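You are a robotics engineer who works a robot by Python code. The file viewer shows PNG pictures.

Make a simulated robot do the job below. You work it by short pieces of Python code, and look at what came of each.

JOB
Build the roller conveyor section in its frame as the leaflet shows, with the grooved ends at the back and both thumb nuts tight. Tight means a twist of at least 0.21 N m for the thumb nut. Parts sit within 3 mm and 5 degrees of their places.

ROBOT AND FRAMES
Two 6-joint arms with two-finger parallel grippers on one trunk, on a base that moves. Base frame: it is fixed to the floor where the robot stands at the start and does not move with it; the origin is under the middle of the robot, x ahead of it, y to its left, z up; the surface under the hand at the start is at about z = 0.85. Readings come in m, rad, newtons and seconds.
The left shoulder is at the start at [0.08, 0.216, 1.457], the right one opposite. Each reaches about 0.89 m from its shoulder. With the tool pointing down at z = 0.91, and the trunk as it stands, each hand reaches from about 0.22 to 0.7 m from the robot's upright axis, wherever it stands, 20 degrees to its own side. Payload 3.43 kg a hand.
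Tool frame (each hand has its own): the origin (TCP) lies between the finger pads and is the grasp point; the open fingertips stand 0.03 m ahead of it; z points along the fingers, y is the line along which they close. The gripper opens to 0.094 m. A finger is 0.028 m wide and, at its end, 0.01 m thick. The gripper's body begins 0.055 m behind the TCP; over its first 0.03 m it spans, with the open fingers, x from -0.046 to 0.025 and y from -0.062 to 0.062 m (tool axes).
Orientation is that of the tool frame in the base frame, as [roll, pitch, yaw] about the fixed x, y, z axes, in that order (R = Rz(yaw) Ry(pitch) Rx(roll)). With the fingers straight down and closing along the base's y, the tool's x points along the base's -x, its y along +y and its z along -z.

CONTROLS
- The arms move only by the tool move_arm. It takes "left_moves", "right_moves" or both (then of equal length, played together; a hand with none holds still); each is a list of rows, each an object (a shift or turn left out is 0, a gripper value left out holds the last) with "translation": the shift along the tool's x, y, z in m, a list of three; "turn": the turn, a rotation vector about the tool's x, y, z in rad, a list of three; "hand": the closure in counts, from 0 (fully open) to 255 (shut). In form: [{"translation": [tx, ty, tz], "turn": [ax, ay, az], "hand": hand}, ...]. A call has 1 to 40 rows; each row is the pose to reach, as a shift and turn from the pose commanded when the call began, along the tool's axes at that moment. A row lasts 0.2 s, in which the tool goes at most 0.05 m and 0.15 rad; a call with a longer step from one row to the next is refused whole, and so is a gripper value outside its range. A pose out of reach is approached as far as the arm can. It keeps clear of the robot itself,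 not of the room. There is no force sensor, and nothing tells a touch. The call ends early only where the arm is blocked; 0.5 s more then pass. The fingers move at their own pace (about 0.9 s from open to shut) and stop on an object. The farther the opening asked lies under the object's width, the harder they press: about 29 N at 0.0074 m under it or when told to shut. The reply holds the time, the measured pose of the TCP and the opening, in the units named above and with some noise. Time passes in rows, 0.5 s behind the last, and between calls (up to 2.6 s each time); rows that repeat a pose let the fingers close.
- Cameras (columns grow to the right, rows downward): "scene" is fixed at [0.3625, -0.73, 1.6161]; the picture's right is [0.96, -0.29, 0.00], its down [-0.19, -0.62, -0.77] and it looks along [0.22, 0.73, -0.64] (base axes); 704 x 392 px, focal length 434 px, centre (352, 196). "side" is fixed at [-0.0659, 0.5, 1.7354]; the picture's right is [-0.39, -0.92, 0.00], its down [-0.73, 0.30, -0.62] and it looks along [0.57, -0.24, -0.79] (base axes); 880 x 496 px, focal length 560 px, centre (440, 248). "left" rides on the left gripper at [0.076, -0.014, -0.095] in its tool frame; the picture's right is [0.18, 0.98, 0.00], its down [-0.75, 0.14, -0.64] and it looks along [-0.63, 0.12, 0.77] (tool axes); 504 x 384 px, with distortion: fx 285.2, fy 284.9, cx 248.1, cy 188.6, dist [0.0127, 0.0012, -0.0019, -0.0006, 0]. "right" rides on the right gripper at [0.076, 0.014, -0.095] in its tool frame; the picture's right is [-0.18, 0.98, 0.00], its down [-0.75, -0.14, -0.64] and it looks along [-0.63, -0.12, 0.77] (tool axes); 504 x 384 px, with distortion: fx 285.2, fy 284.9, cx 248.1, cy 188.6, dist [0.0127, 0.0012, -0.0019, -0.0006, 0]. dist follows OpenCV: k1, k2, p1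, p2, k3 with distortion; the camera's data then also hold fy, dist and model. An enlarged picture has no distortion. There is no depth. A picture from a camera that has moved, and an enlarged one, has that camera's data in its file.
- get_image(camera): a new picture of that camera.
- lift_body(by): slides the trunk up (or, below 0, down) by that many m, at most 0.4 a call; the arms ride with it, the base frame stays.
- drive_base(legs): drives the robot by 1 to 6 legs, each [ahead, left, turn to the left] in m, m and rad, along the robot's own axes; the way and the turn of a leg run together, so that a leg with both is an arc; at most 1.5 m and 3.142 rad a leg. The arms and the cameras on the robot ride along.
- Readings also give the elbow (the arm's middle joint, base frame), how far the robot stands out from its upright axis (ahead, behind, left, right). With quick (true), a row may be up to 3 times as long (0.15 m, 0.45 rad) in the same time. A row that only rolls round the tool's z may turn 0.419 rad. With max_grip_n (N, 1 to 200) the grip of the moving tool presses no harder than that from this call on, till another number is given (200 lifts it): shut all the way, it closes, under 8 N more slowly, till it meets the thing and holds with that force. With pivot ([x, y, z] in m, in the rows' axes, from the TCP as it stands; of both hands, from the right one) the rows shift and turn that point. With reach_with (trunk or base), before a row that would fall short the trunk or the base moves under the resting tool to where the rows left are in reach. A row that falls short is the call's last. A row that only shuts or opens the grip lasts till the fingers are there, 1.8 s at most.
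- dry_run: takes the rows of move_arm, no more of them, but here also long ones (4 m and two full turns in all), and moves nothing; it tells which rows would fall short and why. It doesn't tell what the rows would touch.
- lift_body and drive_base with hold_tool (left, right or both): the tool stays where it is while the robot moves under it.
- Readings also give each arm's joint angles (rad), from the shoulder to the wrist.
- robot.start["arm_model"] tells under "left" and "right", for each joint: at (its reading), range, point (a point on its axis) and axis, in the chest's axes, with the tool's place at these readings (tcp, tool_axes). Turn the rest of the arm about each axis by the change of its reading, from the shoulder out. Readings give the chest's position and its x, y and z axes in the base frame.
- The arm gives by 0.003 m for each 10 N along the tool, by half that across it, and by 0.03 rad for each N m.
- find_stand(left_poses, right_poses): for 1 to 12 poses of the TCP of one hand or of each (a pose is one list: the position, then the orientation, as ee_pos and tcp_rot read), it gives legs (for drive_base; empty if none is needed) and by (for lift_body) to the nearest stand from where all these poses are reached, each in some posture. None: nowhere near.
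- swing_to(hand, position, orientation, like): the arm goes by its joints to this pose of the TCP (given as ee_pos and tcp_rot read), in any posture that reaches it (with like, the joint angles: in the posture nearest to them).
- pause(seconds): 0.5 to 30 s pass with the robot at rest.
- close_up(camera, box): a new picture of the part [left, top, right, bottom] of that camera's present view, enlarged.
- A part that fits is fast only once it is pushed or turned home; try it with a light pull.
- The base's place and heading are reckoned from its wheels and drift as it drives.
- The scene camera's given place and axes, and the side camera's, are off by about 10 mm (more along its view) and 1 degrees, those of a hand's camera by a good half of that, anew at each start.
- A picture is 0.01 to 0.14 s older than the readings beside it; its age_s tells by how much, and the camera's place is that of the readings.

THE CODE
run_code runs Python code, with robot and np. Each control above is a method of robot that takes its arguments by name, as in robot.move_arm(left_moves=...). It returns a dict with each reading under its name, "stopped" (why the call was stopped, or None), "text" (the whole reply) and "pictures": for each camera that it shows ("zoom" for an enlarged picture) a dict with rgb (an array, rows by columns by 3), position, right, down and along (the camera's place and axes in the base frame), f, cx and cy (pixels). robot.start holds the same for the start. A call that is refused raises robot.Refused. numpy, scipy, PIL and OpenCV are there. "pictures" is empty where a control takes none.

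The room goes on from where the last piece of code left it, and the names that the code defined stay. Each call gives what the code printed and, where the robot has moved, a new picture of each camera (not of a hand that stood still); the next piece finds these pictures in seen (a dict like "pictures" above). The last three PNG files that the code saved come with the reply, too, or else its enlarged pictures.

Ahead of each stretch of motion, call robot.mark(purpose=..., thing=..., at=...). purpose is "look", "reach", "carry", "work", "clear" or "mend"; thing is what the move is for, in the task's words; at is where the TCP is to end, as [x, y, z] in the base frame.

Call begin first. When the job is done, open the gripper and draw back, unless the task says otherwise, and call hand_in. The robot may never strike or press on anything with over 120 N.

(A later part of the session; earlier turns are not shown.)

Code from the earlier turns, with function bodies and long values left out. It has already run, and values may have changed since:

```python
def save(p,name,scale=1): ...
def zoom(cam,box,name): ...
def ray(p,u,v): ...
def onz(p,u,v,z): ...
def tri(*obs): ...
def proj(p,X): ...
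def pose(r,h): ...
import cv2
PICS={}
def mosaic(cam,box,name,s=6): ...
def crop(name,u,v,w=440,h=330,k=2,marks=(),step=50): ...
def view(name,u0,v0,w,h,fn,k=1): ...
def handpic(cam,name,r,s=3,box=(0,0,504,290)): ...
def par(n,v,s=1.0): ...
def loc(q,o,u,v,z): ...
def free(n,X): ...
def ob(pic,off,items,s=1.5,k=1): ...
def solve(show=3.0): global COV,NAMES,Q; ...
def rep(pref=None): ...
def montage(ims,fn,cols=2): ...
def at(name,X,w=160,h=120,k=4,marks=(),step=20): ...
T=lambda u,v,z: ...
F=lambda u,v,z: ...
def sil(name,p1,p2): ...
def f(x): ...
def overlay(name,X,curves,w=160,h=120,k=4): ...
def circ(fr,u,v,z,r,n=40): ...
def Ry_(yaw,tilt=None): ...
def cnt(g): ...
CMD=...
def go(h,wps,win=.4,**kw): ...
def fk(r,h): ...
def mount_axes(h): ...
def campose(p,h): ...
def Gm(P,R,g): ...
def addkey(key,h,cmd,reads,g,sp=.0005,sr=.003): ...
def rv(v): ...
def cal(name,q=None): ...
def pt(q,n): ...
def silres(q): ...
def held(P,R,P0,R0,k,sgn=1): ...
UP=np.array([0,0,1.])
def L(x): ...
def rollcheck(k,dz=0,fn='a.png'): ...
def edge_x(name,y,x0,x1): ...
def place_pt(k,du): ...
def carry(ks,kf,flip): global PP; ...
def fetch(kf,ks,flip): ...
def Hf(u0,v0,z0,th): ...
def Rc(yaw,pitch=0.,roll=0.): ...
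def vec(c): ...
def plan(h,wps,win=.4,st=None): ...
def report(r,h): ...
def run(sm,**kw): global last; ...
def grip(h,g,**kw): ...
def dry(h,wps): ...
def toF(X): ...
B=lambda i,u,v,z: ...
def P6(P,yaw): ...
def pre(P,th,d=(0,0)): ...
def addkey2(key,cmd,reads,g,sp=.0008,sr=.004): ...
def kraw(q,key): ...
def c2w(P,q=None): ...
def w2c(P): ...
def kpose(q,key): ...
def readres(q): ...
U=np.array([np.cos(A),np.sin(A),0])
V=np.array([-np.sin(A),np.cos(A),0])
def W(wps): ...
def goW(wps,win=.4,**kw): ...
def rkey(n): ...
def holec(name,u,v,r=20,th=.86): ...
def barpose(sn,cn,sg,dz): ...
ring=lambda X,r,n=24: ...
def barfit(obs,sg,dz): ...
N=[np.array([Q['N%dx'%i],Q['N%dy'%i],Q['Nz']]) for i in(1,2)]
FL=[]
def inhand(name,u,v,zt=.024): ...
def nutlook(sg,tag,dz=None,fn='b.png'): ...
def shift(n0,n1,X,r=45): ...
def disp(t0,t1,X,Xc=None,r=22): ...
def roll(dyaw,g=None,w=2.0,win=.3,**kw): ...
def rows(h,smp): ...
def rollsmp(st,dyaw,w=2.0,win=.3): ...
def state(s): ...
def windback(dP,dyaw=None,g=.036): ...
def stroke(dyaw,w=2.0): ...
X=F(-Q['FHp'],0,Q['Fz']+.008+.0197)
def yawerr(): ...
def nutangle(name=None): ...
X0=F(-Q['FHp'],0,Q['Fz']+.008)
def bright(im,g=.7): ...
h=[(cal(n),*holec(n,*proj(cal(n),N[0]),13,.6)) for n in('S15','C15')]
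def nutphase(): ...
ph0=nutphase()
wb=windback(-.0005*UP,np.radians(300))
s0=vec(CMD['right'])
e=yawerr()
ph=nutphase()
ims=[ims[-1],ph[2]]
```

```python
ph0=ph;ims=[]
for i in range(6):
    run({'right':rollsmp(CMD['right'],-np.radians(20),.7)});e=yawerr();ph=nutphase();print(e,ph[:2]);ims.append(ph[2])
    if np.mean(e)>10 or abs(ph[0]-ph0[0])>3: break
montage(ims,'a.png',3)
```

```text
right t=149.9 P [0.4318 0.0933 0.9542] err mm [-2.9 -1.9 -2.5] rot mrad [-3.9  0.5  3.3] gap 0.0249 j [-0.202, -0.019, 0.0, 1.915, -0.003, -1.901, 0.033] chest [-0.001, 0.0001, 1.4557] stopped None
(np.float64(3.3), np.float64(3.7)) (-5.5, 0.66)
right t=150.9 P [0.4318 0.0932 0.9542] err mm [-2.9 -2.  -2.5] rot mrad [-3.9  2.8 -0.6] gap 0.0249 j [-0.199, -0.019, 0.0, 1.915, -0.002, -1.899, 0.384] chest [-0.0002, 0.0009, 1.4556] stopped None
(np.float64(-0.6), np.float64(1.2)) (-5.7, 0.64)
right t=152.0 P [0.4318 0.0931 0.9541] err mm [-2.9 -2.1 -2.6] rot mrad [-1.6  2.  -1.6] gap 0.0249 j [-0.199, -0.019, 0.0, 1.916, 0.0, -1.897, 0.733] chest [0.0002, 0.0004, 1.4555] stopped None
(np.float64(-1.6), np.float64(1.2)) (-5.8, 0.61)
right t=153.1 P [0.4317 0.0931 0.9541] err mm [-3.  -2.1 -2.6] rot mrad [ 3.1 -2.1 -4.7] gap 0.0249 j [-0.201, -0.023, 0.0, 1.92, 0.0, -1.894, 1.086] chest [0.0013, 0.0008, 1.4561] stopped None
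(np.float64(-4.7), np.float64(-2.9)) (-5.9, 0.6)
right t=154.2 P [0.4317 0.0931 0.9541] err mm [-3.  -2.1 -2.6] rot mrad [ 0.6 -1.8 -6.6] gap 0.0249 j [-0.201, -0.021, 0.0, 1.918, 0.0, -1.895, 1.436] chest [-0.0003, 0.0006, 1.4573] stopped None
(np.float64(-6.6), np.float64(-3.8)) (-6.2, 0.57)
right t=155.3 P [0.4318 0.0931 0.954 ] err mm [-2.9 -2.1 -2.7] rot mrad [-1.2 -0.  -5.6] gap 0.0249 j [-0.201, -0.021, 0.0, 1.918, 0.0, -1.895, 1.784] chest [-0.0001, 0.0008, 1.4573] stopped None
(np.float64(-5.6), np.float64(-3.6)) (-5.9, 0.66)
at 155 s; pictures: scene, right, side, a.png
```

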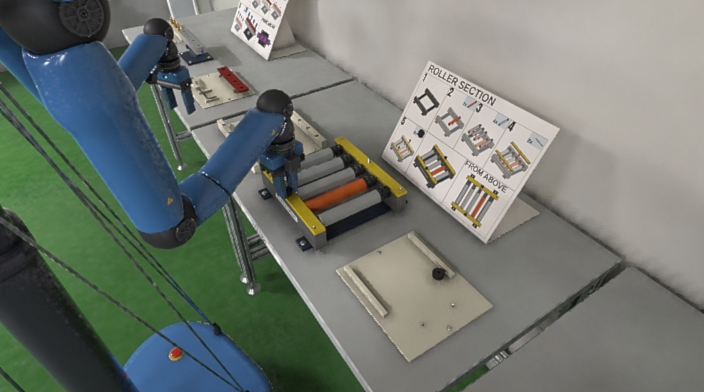

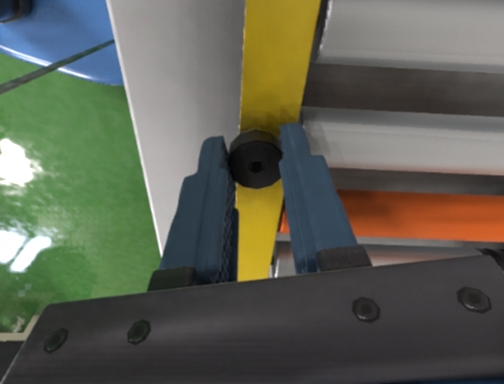

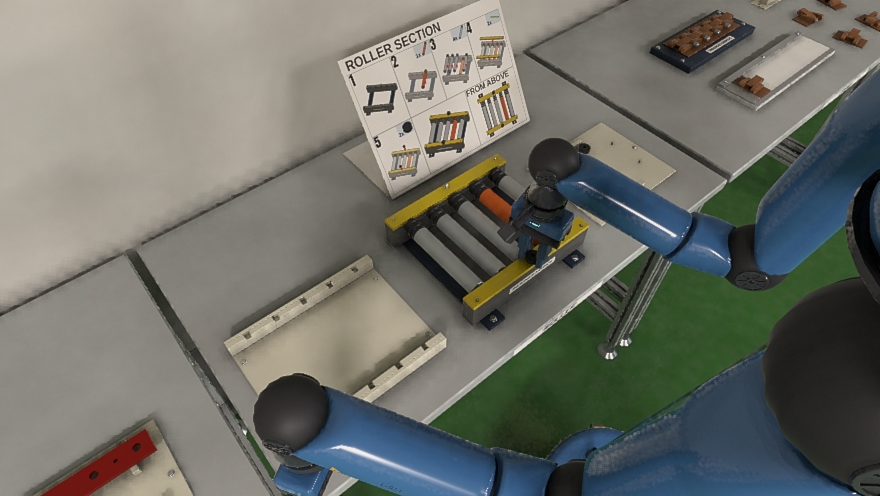

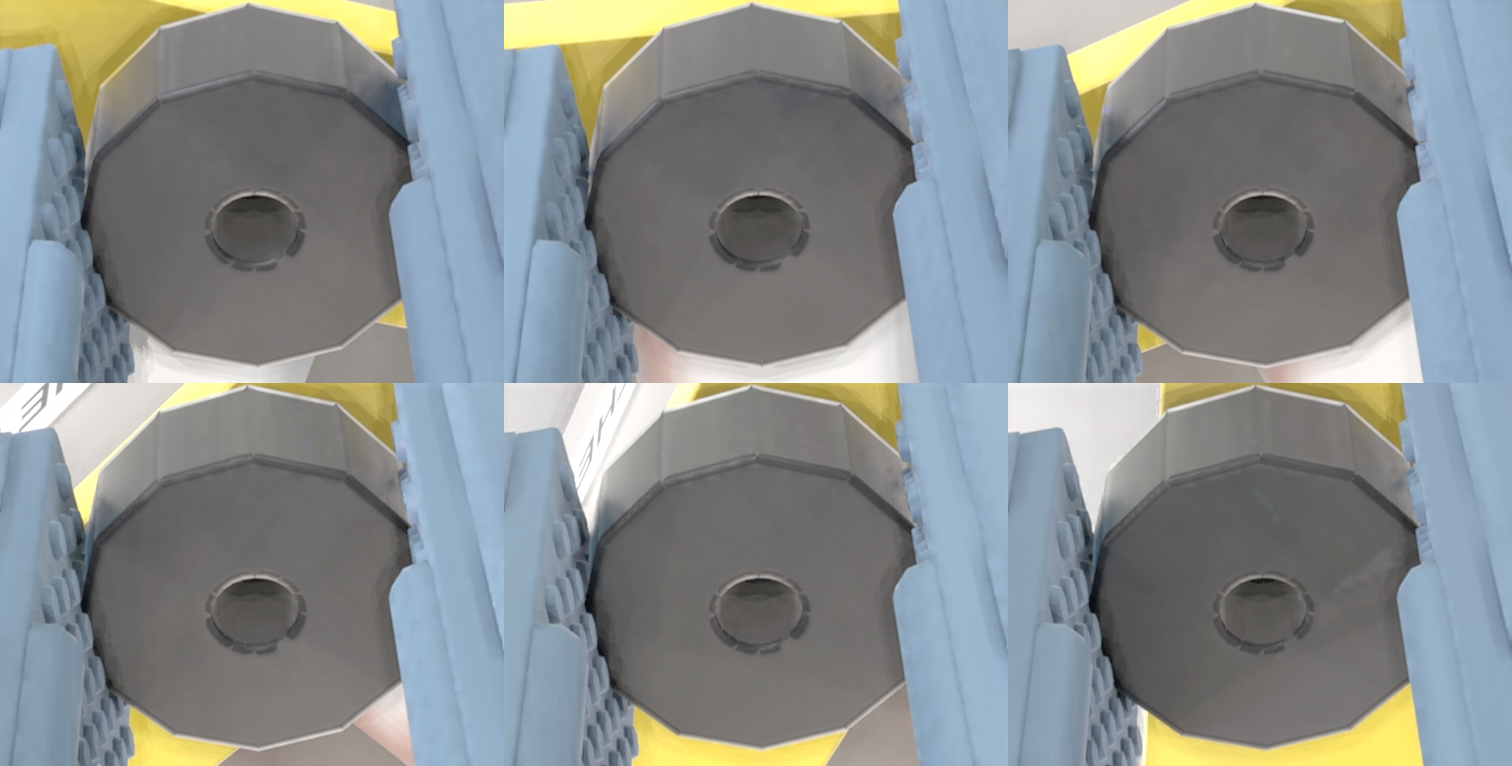

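```python
nutlook(-1,'29',-.0012,'b.png')
mosaic('side',[605,165,645,200],'S15b')
montage([bright(at('C15b',N[1]-.017*UP,130,110,5),.9),bright(at('C15',N[1]-.017*UP,130,110,5),.9),bright(at('S15b',N[1]-.017*UP,130,110,5),.9),bright(at('C29',X0+.008*UP,130,110,5))],'a.png')
```

```text
at 155 s; pictures: b.png, a.png
```

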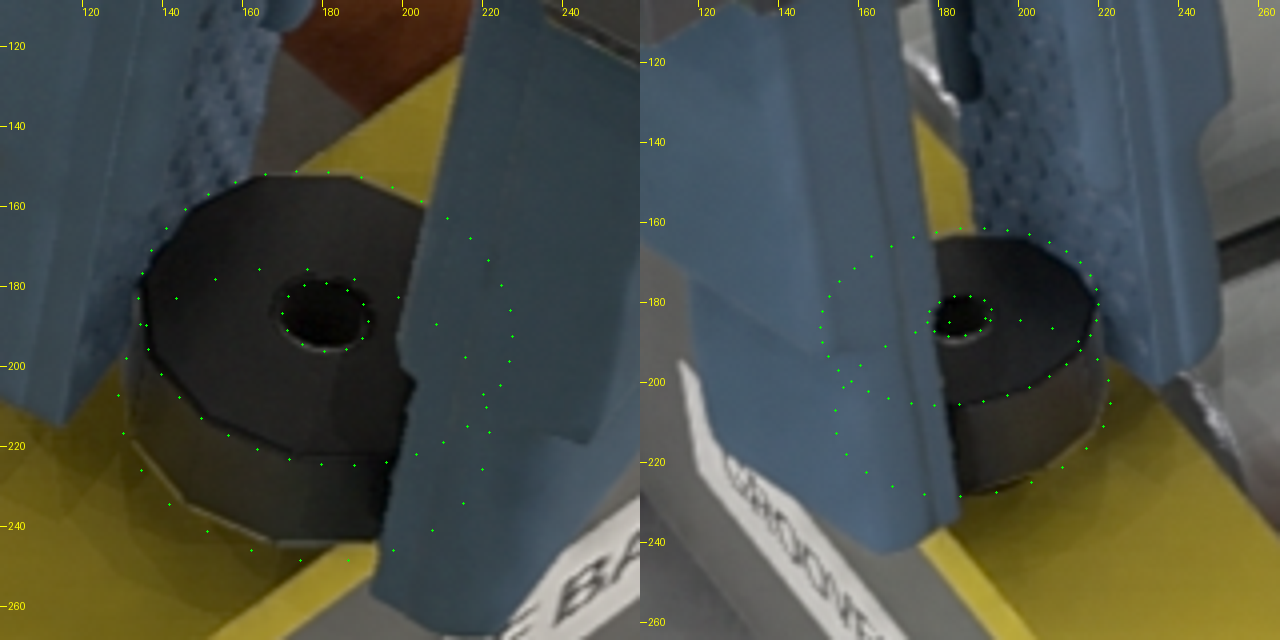

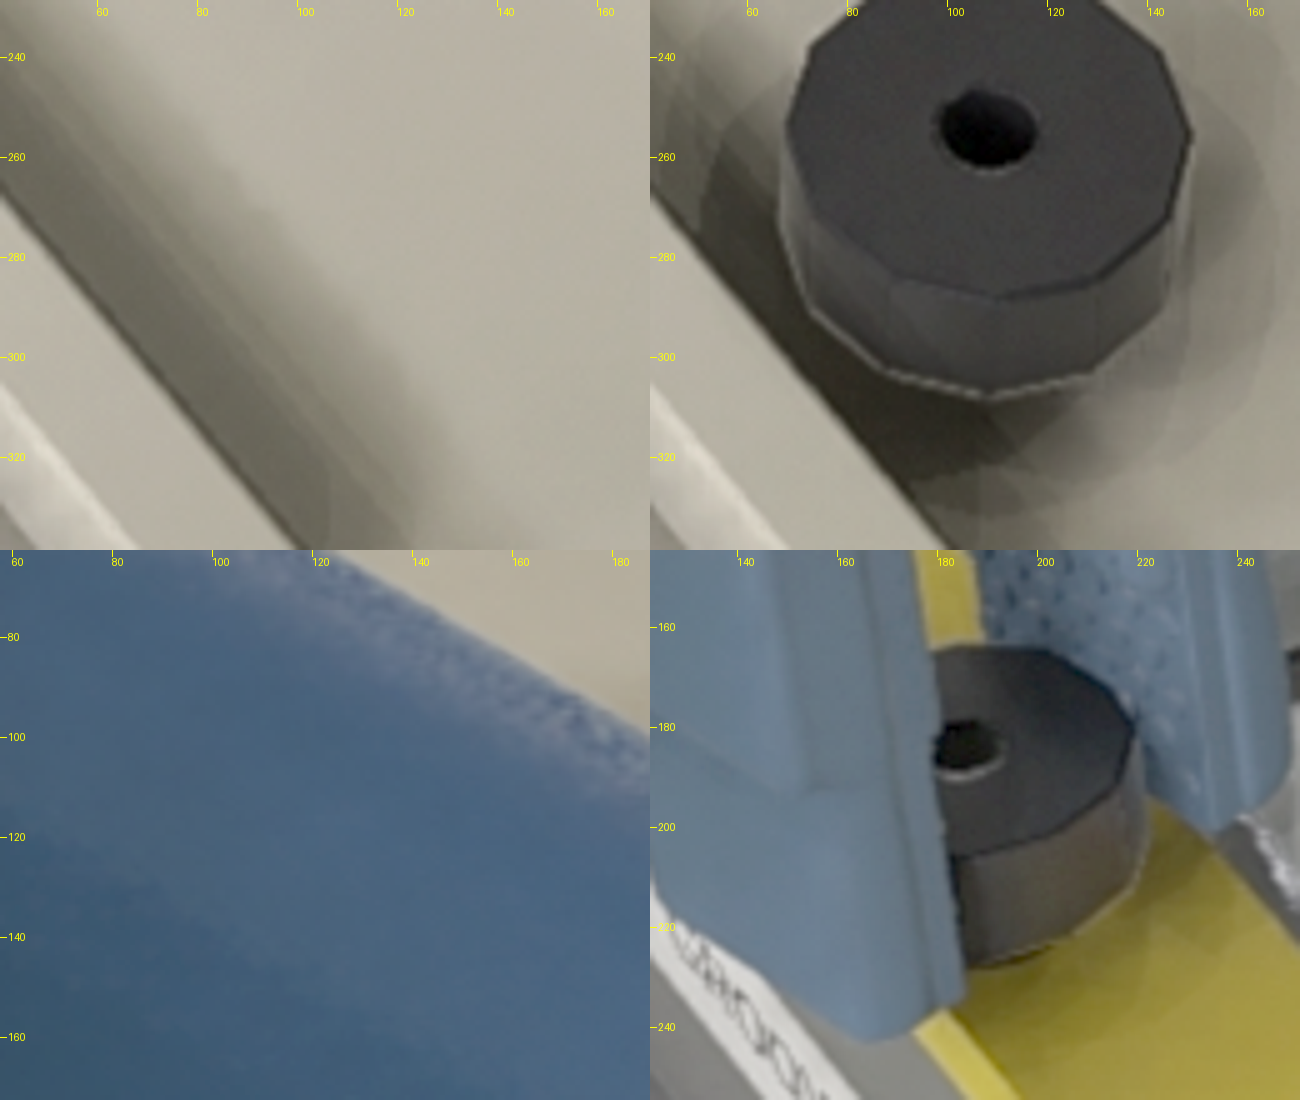

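```python
for n in ('C23','C25','C26','C27','C28','C29'):
    im=PICS[n]['rgb'].astype(float);out=[]
    for x in (188,191,194):
        yl=(im[215:236,x-1:x+2,0]-im[215:236,x-1:x+2,2]).mean(1);lo,hi=yl[:4].mean(),yl[-5:].mean()
        f_=(yl-lo)/(hi-lo);i=np.argmax(f_>.5);out.append(215+i-1+(.5-f_[i-1])/(f_[i]-f_[i-1]))
    col=im[170:195,183:188].mean((1,2));dark=np.clip(col[:4].mean()-col,0,None)
    top=(im[152:170,186:190,0]-im[152:170,186:190,2]).mean(1)
    print(n,np.round(out,2),'hole',round(170+(dark*np.arange(25)).sum()/dark.sum(),2))
montage([bright(crop(n,187,222,50,24,12,(),10),.6) for n in ('C23','C25','C26','C27','C28','C29')],'a.png',2)
```

```text
C23 [223.13 222.85 222.09] hole 178.2
C25 [224.65 224.58 223.99] hole 180.7
C26 [226.36 226.22 225.65] hole 181.74
C27 [227.11 227.04 226.58] hole 182.55
C28 [227.67 227.63 227.03] hole 183.08
C29 [228.53 228.34 227.77] hole 183.47
at 155 s; pictures: a.png
```

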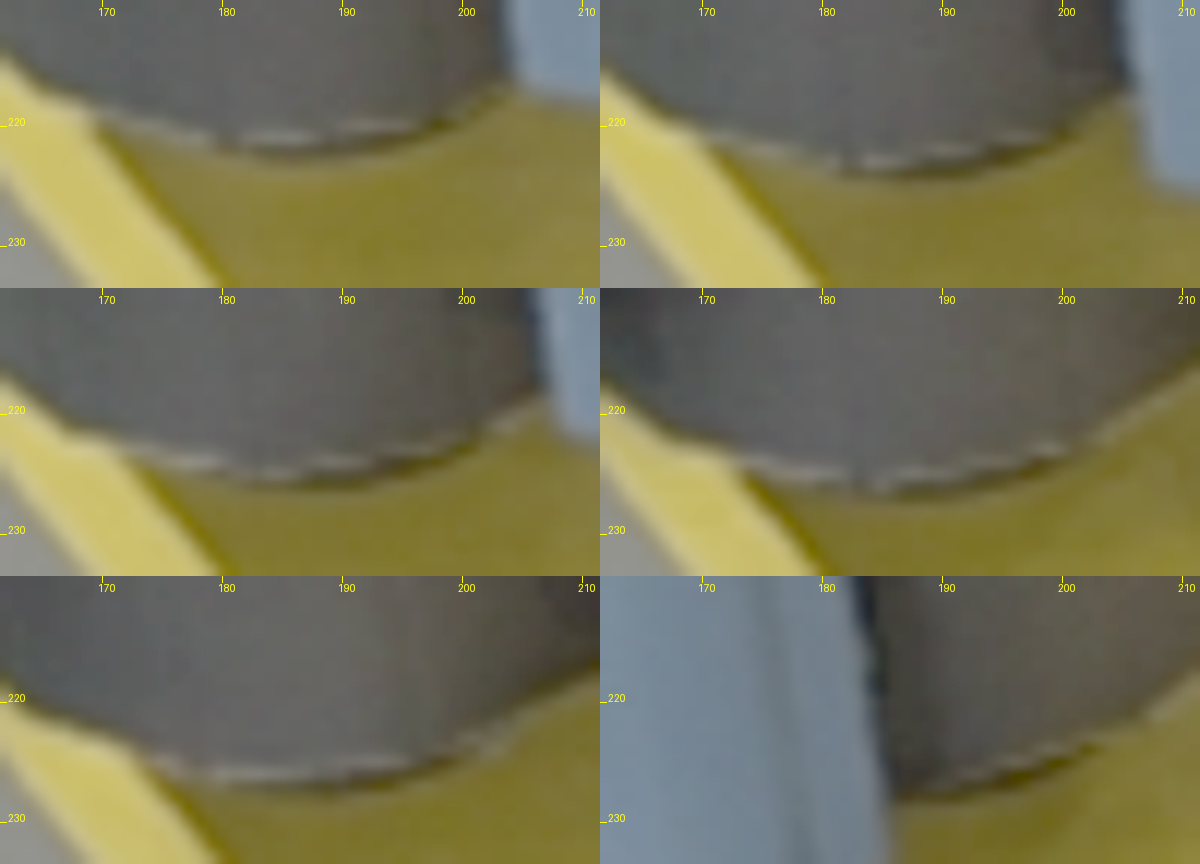

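```python
def seated(e,ph,ph0): return np.mean(e)>8 or abs((ph[0]-ph0[0]+15)%30-15)>3
ph0=ph;ims=[]
run({'right':rollsmp(CMD['right'],-np.radians(62),1.2)},max_grip_n=18);e=yawerr();ph=nutphase();print(e,ph[:2]);ims.append(ph[2])
if not seated(e,ph,ph0):
    wb=windback(-.0008*UP,np.radians(330+ph[0]))
    s0=wb[-1].copy();s0[4]=0.
    run({'right':np.vstack([wb,s0,rollsmp(state(s0),-np.radians(80),1.5)])});e=yawerr();ph=nutphase();print(e,ph[:2]);ims.append(ph[2]);ph0=(0,)
    for i in range(3):
        if seated(e,ph,ph0): break
        ph0=ph
        run({'right':rollsmp(CMD['right'],-np.radians(80),1.5)});e=yawerr();ph=nutphase();print(e,ph[:2]);ims.append(ph[2])
nutlook(-1,'30',-.002,'b.png')
montage(ims,'a.png',3)
```

```text
right t=157.0 P [0.4317 0.0932 0.954 ] err mm [-3.  -2.  -2.7] rot mrad [-3.4  0.2  6.5] gap 0.0253 j [-0.201, -0.019, 0.0, 1.915, -0.002, -1.897, 2.857] chest [-0.0005, 0.0006, 1.4573] stopped None
(np.float64(6.5), np.float64(5.8)) (-6.9, 0.63)
right t=164.4 P [0.4321 0.0934 0.9555] err mm [-2.6 -1.8 -0.4] rot mrad [-4.5 -2.2 -1.2] gap 0.027 j [-0.202, -0.019, 0.0, 1.918, -0.005, -1.901, -1.381] chest [0.0, -0.0006, 1.4557] stopped None
(np.float64(-1.2), np.float64(0.4)) (-9.8, 0.48)
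at 164 s; pictures: scene, right, side, b.png, a.png
```

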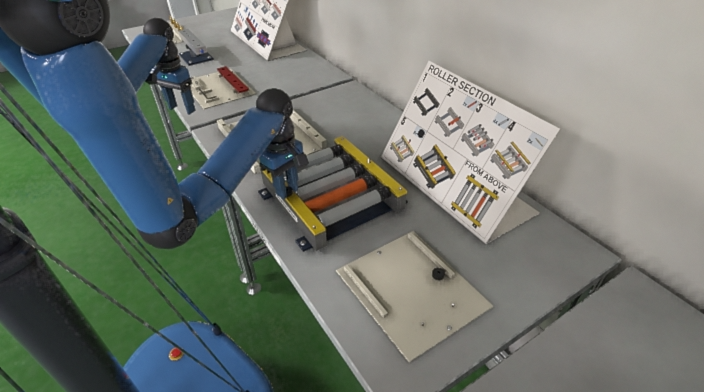

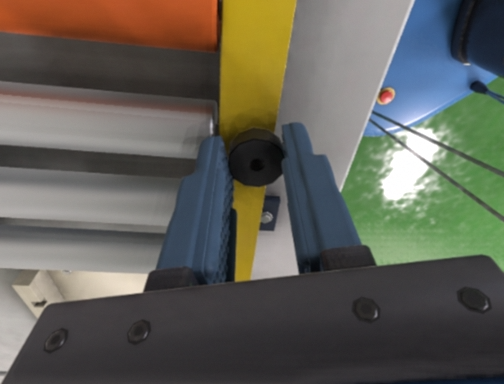

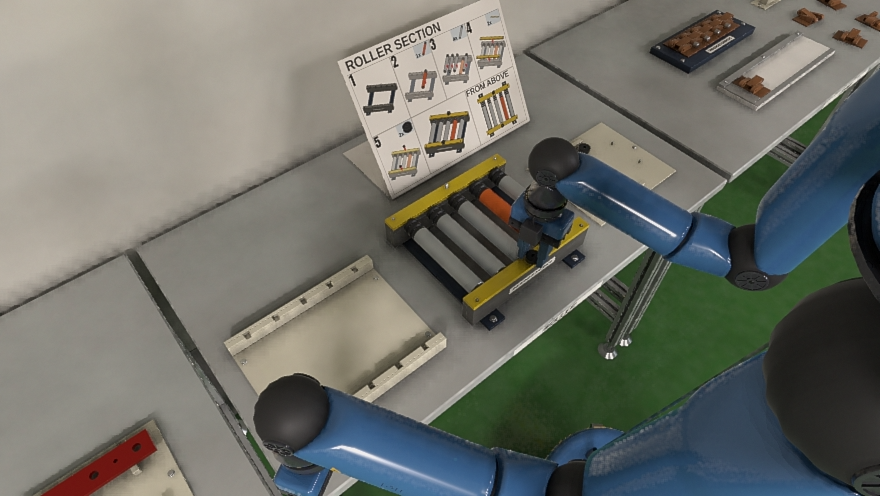

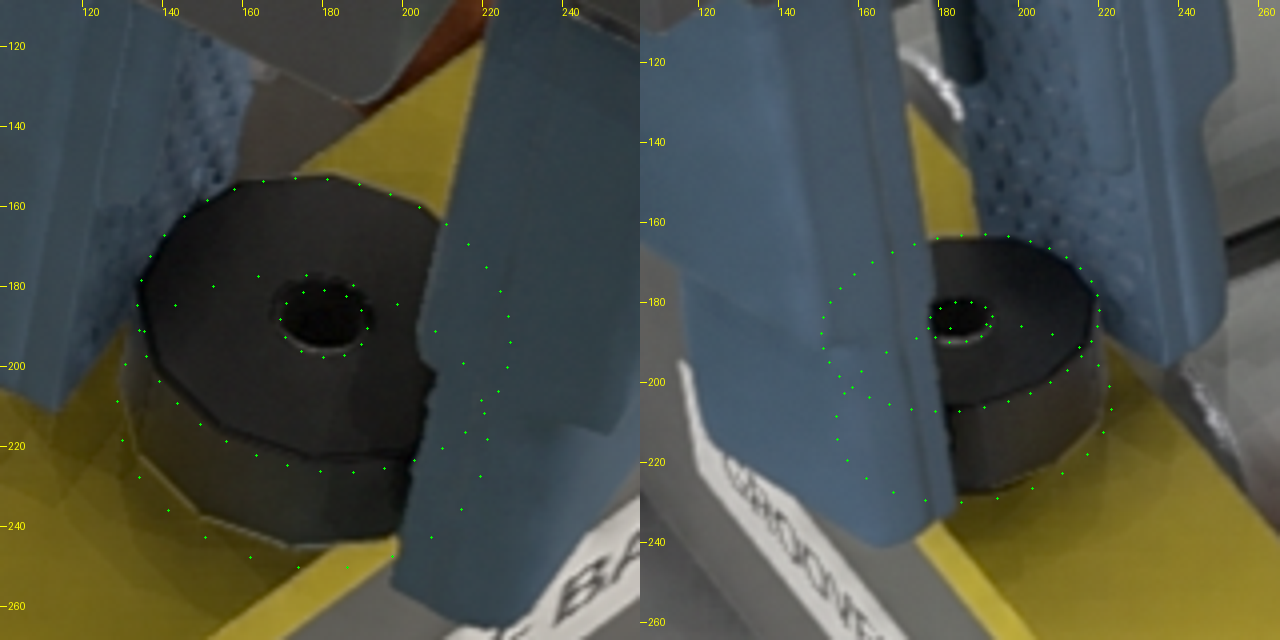

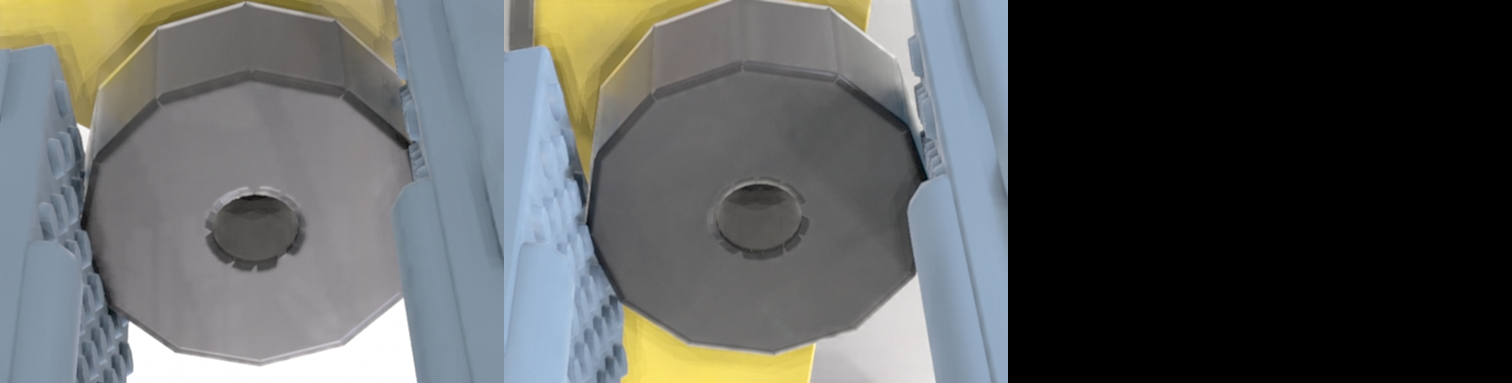

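```python
def foot(n):
    im=PICS[n]['rgb'].astype(float);out=[]
    for x in (188,191,194):
        yl=(im[215:236,x-1:x+2,0]-im[215:236,x-1:x+2,2]).mean(1);lo,hi=yl[:4].mean(),yl[-5:].mean()
        f_=(yl-lo)/(hi-lo);i=np.argmax(f_>.5);out.append(215+i-1+(.5-f_[i-1])/(f_[i]-f_[i-1]))
    return np.round(out,2)
print(foot('C29'),foot('C30'))
def gshift(n0,n1,u,v,r):
    a=PICS[n0]['rgb'].astype(np.float32).mean(2);b=PICS[n1]['rgb'].astype(np.float32).mean(2);k=8
    t=cv2.resize(a[v-r:v+r,u-r:u+r],None,fx=k,fy=k,interpolation=cv2.INTER_CUBIC);s=cv2.resize(b[v-r-6:v+r+6,u-r-6:u+r+6],None,fx=k,fy=k,interpolation=cv2.INTER_CUBIC)
    d=cv2.matchTemplate(s,t,cv2.TM_CCOEFF_NORMED);j,i=np.unravel_index(d.argmax(),d.shape);return (i/k-6,j/k-6,round(float(d.max()),2))
print(gshift('S29','S30',180,187,15),gshift('C29','C30',188,184,8),proj(cal('S30'),X-.001*UP)-proj(cal('S30'),X))
montage([bright(crop(n,185,200,110,110,5,(),10),.6) for n in ('S29','S30','C29','C30')],'a.png',2)
```

```text
[228.53 228.34 227.77] [228.44 228.24 227.78]
(np.float64(-0.125), np.float64(0.25), 0.96) (np.float64(-0.5), np.float64(0.125), 0.9) [-0.4559  2.0375]
at 164 s; pictures: a.png
```

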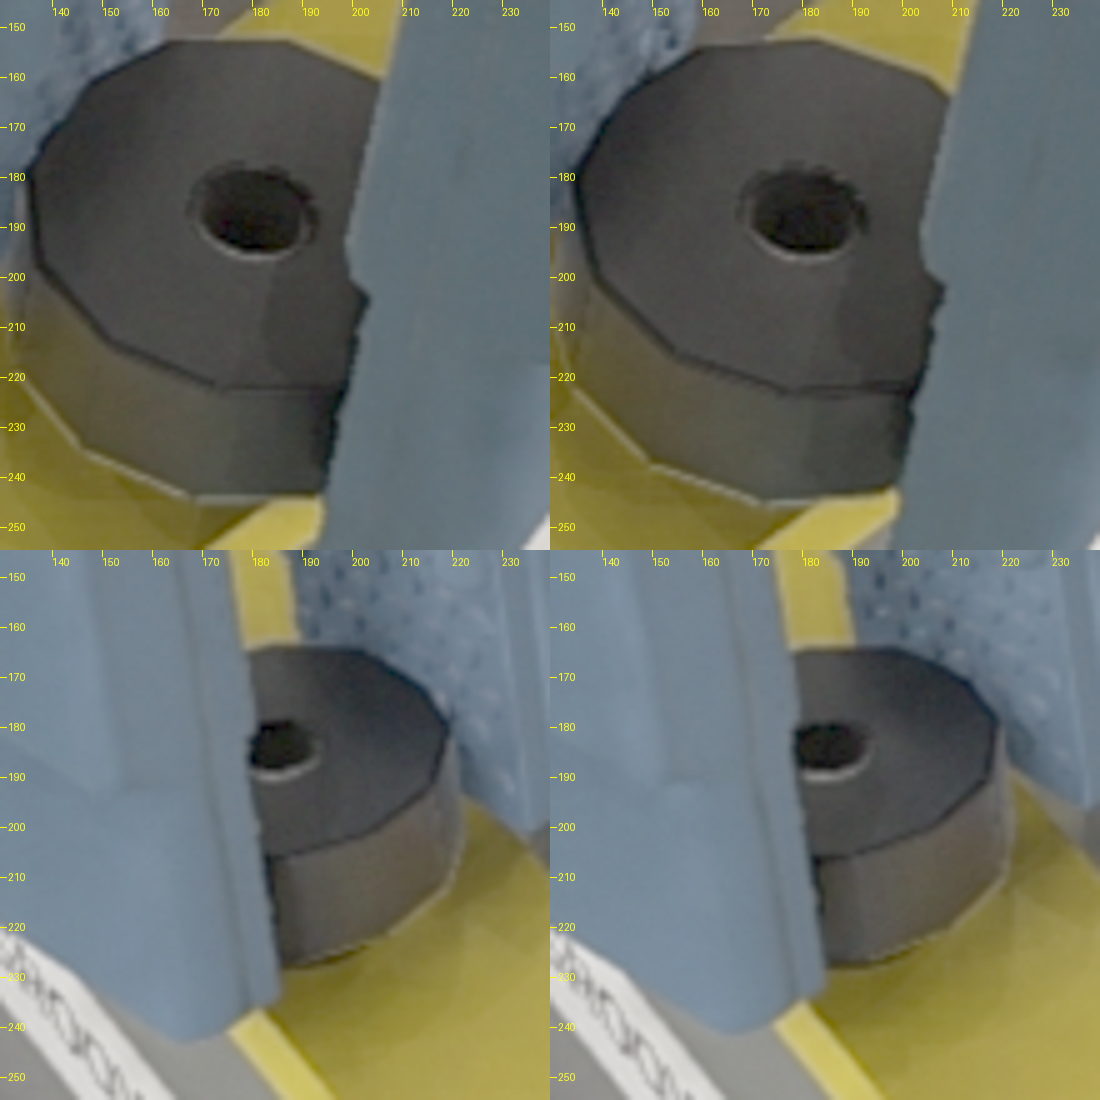

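```python
ims=[]
s0=vec(CMD['right']);s0[4]=0.
run({'right':np.vstack([s0,rollsmp(state(s0),-np.radians(8),.5)])},max_grip_n=200);e=yawerr();ph=nutphase();print(e,ph[:2]);ims.append(ph[2])
for i in range(2):
    if np.mean(e)>14: break
    run({'right':rollsmp(CMD['right'],-np.radians(8),.5)});e=yawerr();ph=nutphase();print(e,ph[:2]);ims.append(ph[2])
montage(ims,'a.png',3)
```

```text
right t=165.5 P [0.4321 0.0934 0.9556] err mm [-2.6 -1.8 -0.3] rot mrad [-6.   1.2  9.4] gap 0.0268 j [-0.201, -0.017, 0.0, 1.918, -0.003, -1.906, -1.25] chest [0.0003, -0.0003, 1.4557] stopped None
(np.float64(9.4), np.float64(9.8)) (13.6, 0.51)
right t=166.8 P [0.432  0.0934 0.9556] err mm [-2.7 -1.8 -0.3] rot mrad [-3.  -0.3  4.1] gap 0.0266 j [-0.201, -0.017, 0.0, 1.918, -0.002, -1.902, -1.107] chest [-0.0001, -0.0005, 1.4558] stopped None
(np.float64(4.1), np.float64(5.2)) (6.3, 0.56)
right t=167.7 P [0.4319 0.0938 0.9554] err mm [-2.8 -1.4 -0.5] rot mrad [ 0.4 -2.6 -1.3] gap 0.0256 j [-0.202, -0.017, 0.0, 1.918, -0.003, -1.901, -0.96] chest [-0.0002, -0.0005, 1.4557] stopped None
(np.float64(-1.3), np.float64(-0.5)) (-1.6, 0.65)
at 168 s; pictures: scene, right, side, a.png
```

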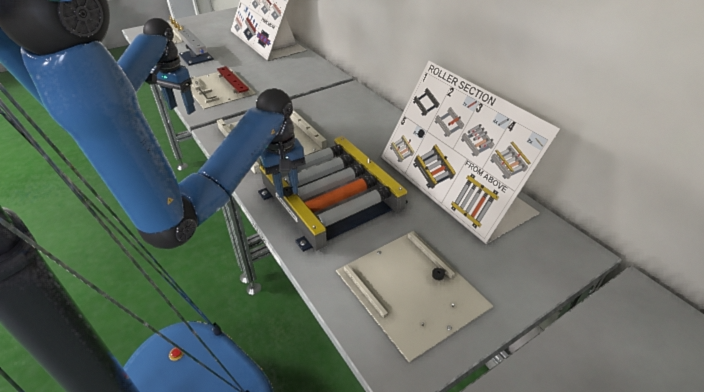

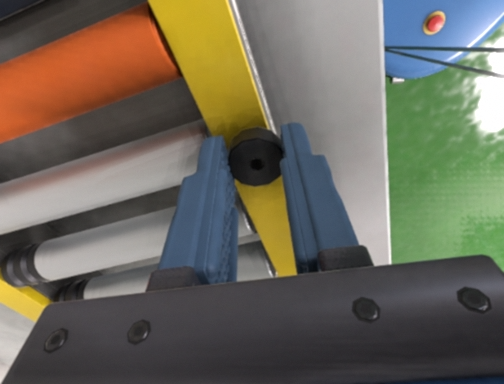

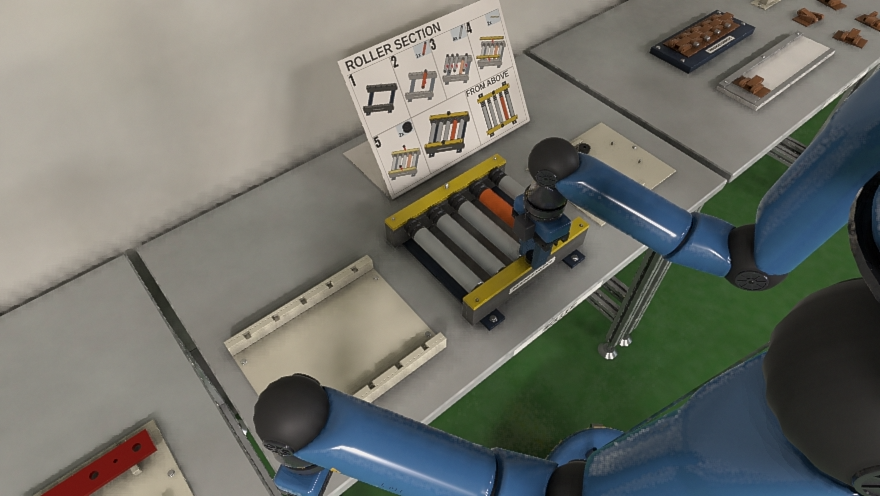

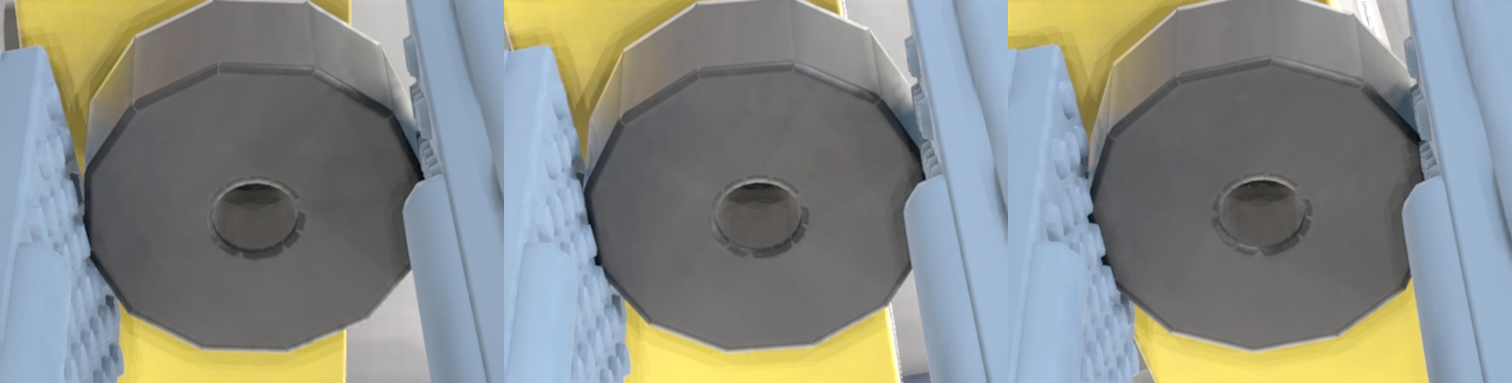

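```python
ims=[]
for a in (5,4):
    run({'right':rollsmp(CMD['right'],-np.radians(a),.4)});e=yawerr();ph=nutphase();print(e,ph[:2]);ims.append(ph[2])
    if np.mean(e)>12: break
montage(ims,'a.png',2)
```

```text
right t=168.6 P [0.4313 0.0932 0.9566] err mm [-3.4 -2.   0.7] rot mrad [-1.9 -1.7 11. ] gap 0.0252 j [-0.202, -0.017, 0.0, 1.918, -0.003, -1.901, -0.883] chest [0.0001, -0.0005, 1.4557] stopped None
(np.float64(11.0), np.float64(11.8)) (-5.5, 0.66)
right t=169.7 P [0.4313 0.0932 0.9566] err mm [-3.4 -2.   0.7] rot mrad [-1.  -1.6  6.8] gap 0.0252 j [-0.202, -0.017, 0.0, 1.918, -0.002, -1.901, -0.812] chest [0.0003, -0.0006, 1.4557] stopped None
(np.float64(6.8), np.float64(8.3)) (-7.3, 0.68)
at 170 s; pictures: scene, right, side, a.png
```

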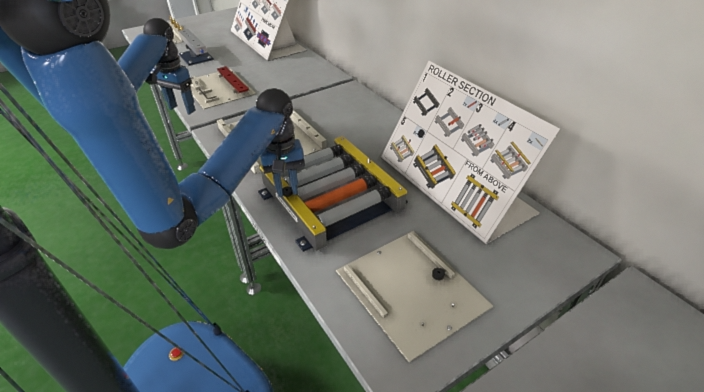

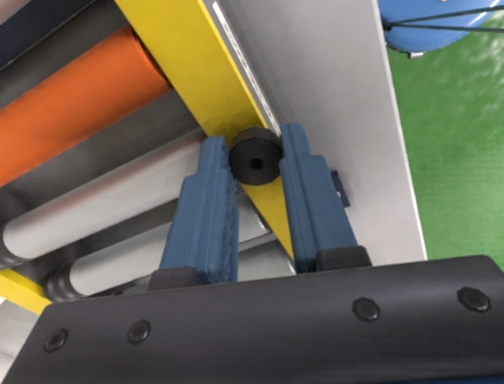

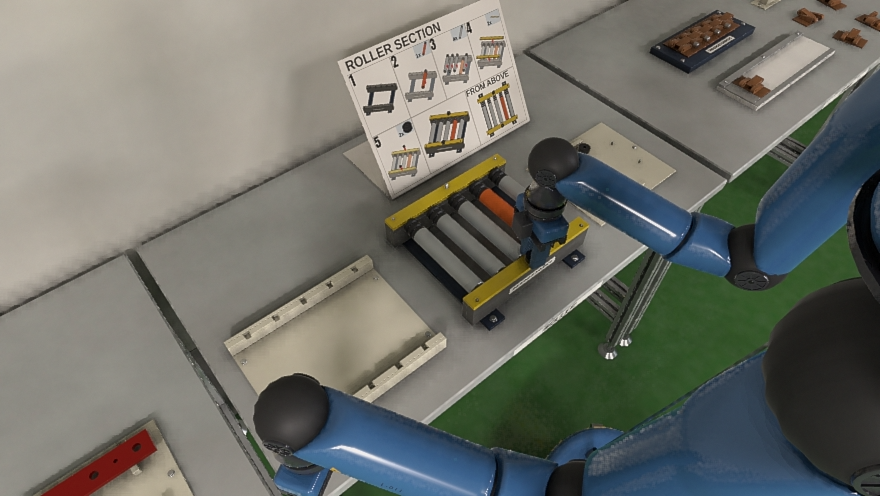

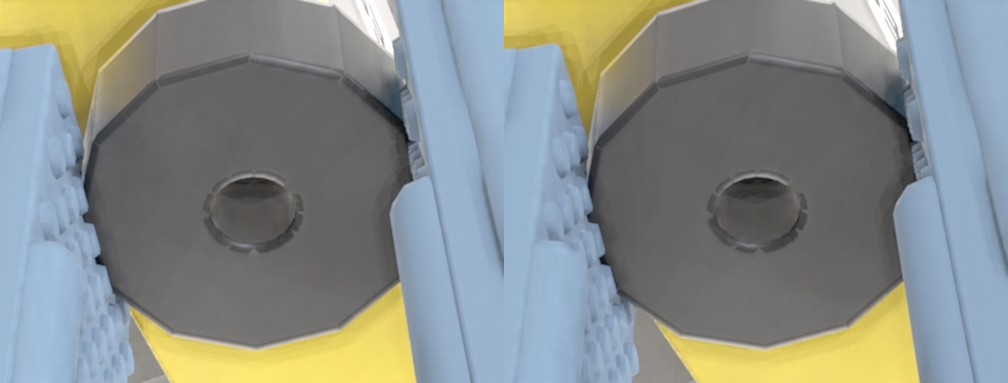

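```python
ims=[];p_prev=ph[0]
for a in (4,4,4):
    run({'right':rollsmp(CMD['right'],-np.radians(a),.4)});e=yawerr();ph=nutphase();ims.append(ph[2])
    adv=a+((ph[0]-p_prev+15)%30-15);p_prev=ph[0];print(e,ph[:2],'nut advanced',round(adv,1))
    if adv<1 or np.mean(e)>16: break
montage(ims,'a.png',3)
```

```text
right t=170.4 P [0.4314 0.0932 0.9566] err mm [-3.3 -2.   0.7] rot mrad [-2.   0.7 14.6] gap 0.0252 j [-0.202, -0.017, 0.0, 1.916, -0.002, -1.901, -0.749] chest [0.0001, -0.0005, 1.4557] stopped None
(np.float64(14.6), np.float64(15.5)) (-7.7, 0.63) nut advanced 3.6
right t=171.3 P [0.4314 0.0933 0.9566] err mm [-3.3 -1.9  0.7] rot mrad [-3.9  1.2 10.4] gap 0.0252 j [-0.202, -0.016, 0.0, 1.916, -0.002, -1.902, -0.675] chest [0.0001, -0.0005, 1.4557] stopped None
(np.float64(10.4), np.float64(12.5)) (-7.6, 0.63) nut advanced 4.1
right t=172.1 P [0.4315 0.0933 0.9565] err mm [-3.2 -1.9  0.6] rot mrad [-4.2 -0.7 10.2] gap 0.0252 j [-0.202, -0.016, 0.0, 1.916, -0.003, -1.901, -0.604] chest [0.0002, -0.0006, 1.4557] stopped None
(np.float64(10.2), np.float64(9.3)) (-8.0, 0.65) nut advanced 3.6
at 172 s; pictures: scene, right, side, a.png
```

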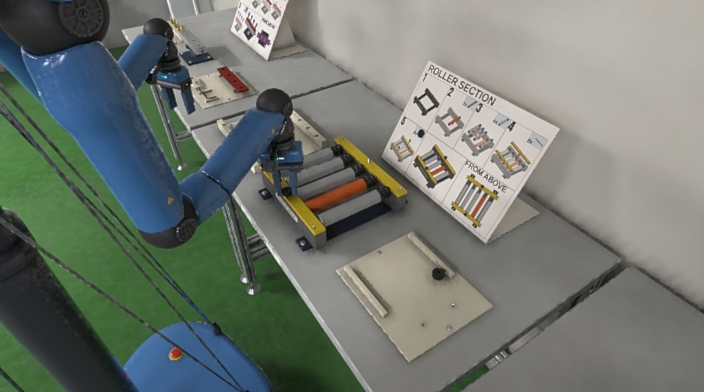

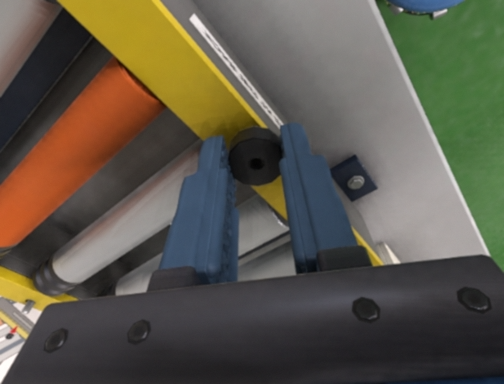

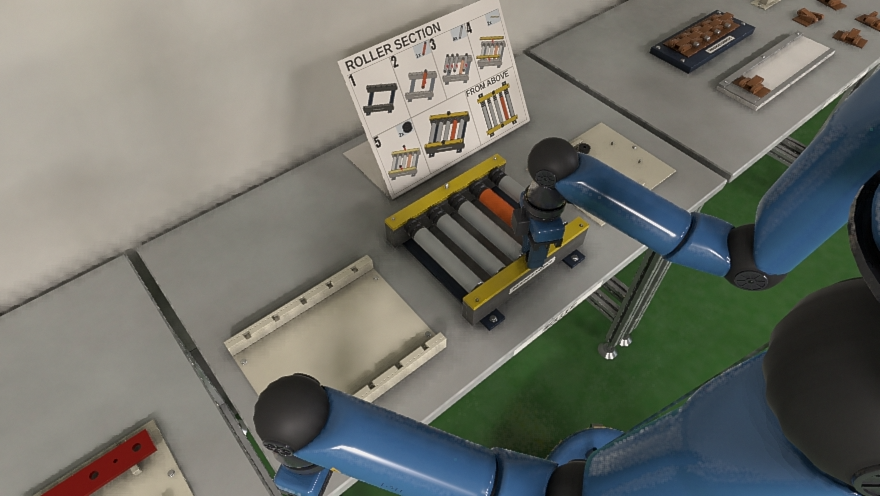

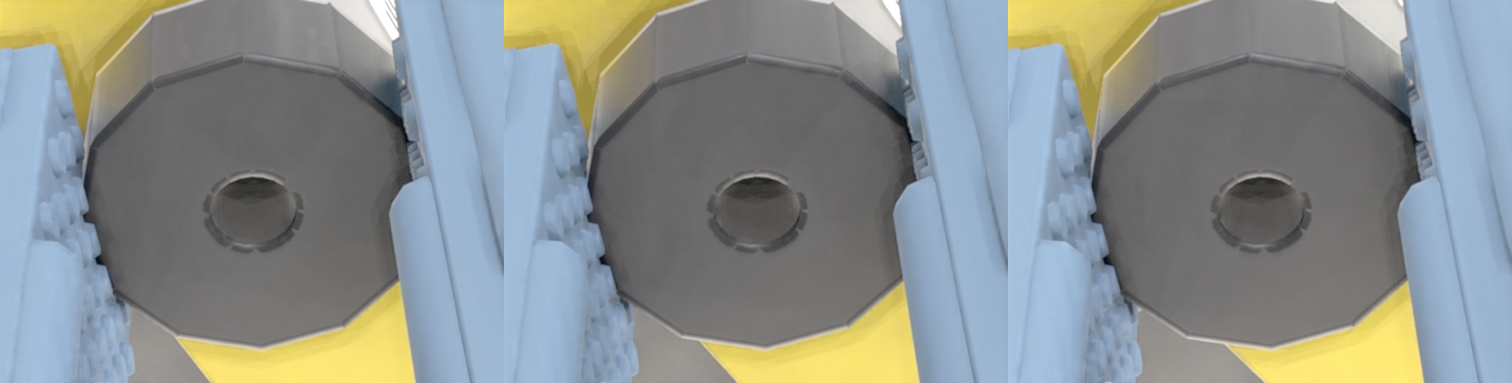

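```python
ims=[]
for a in (8,8,8):
    run({'right':rollsmp(CMD['right'],-np.radians(a),.4)});e=yawerr();ph=nutphase();ims.append(ph[2])
    adv=a+((ph[0]-p_prev+15)%30-15);p_prev=ph[0];print(e,ph[:2],'nut advanced',round(adv,1))
    if adv<a*.6 or np.mean(e)>17: break
montage(ims,'a.png',3)
```

```text
right t=173.1 P [0.4315 0.0932 0.9565] err mm [-3.2 -2.   0.6] rot mrad [-4.   0.8  8.9] gap 0.0252 j [-0.202, -0.017, 0.0, 1.916, -0.003, -1.901, -0.464] chest [0.0001, -0.0005, 1.4557] stopped None
(np.float64(8.9), np.float64(9.7)) (-8.4, 0.66) nut advanced 7.6
right t=174.1 P [0.4316 0.0932 0.9565] err mm [-3.1 -2.   0.6] rot mrad [-3.4  0.  13.5] gap 0.0252 j [-0.202, -0.016, 0.0, 1.915, -0.003, -1.901, -0.328] chest [-0.0001, -0.0007, 1.4558] stopped None
(np.float64(13.5), np.float64(13.3)) (-9.0, 0.63) nut advanced 7.4
right t=175.0 P [0.4318 0.0932 0.9565] err mm [-2.9 -2.   0.6] rot mrad [-4.8  0.3 15.1] gap 0.0252 j [-0.201, -0.016, 0.0, 1.915, -0.002, -1.902, -0.194] chest [0.0002, -0.0005, 1.4557] stopped None
(np.float64(15.1), np.float64(18.8)) (-9.0, 0.61) nut advanced 8.0
at 175 s; pictures: scene, right, side, a.png
```

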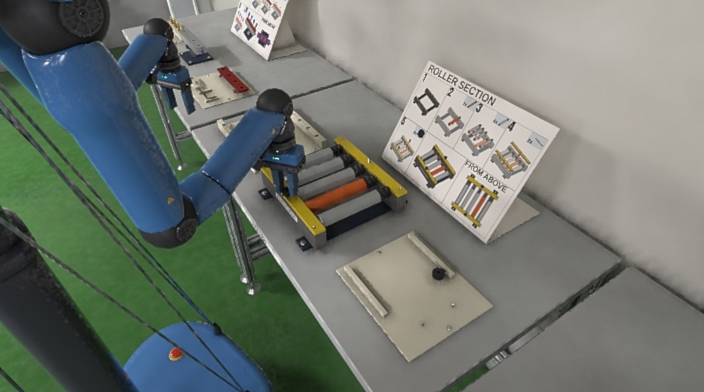

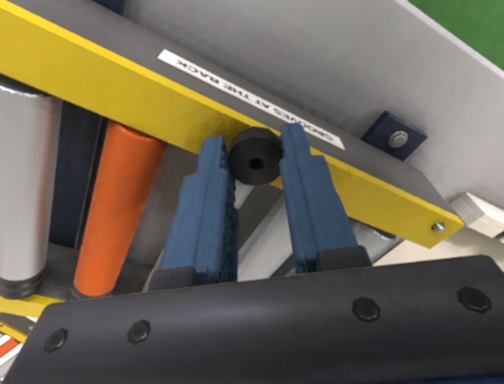

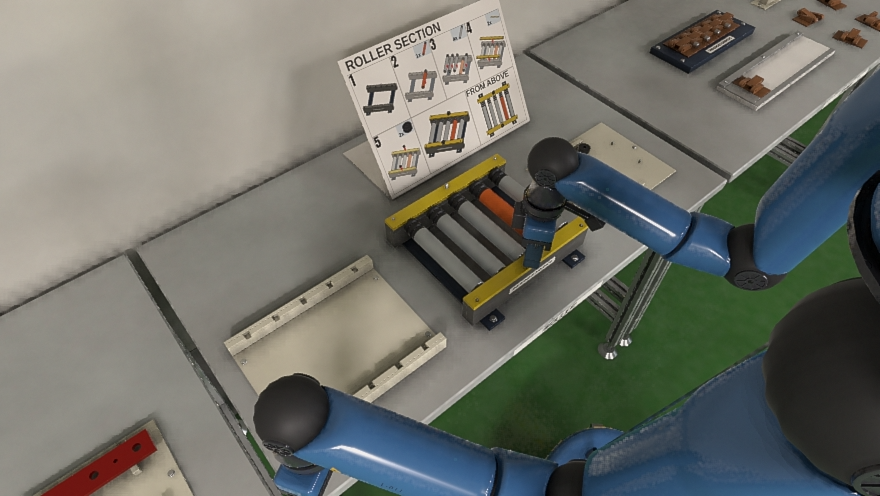

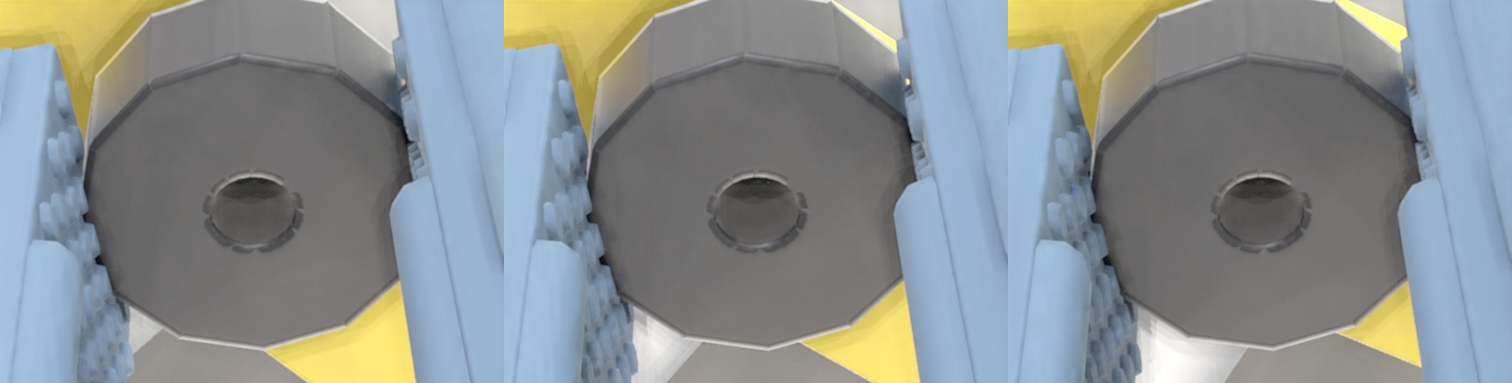

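```python
Pn=c2w(CMD['right']['P']);print(CMD['right']['yaw'])
robot.mark(purpose='clear',thing='thumb nut',at=L(Pn+.02*UP))
grip('right',.038);print(yawerr(),nutphase()[:2])
ENG=.0057;Y1=FL[0]+np.pi/6
PG=N[0]+(.03-ENG)*UP
robot.mark(purpose='reach',thing='thumb nut',at=L(PG))
goW([dict(P=Pn+.017*UP,v=.1),dict(P=Pn+.021*UP-.015*V+.01*U,yaw=CMD['right']['yaw']-.03,v=.15),dict(P=PG+.065*UP+.05*V-.03*U,yaw=Y1+.04,g=.037),dict(P=PG+.03*UP,yaw=Y1,v=.18),dict(P=PG,v=.06)])
rkey('R31');ph=nutphase();print(ph[:2])
overlay('R31',N[0],[ring(N[0],.014,36),ring(N[0],.00325,16)],400,300,2.4).save('a.png')
nutlook(-1,'31',-.0012)
```

```text
0.9314849886607842
right t=175.8 P [0.4317 0.094  0.9556] err mm [-3.  -1.2 -0.3] rot mrad [-3.8 -1.7 -2.9] gap 0.0382 j [-0.201, -0.016, 0.0, 1.915, -0.002, -1.901, -0.173] chest [0.0003, -0.0003, 1.4557] stopped None
(np.float64(-2.9), np.float64(-3.3)) (-9.6, 0.63)
right t=179.3 P [ 0.7007 -0.2031  0.8942] err mm [-3.7 -2.1 -0.6] rot mrad [-4.  -6.1  1.9] gap 0.0374 j [0.672, 0.499, 0.0, 1.012, -0.005, -1.504, -0.679] chest [0.0007, -0.0004, 1.4567] stopped None
(-0.2, 0.69)
at 179 s; pictures: scene, right, side, a.png, b.png
```

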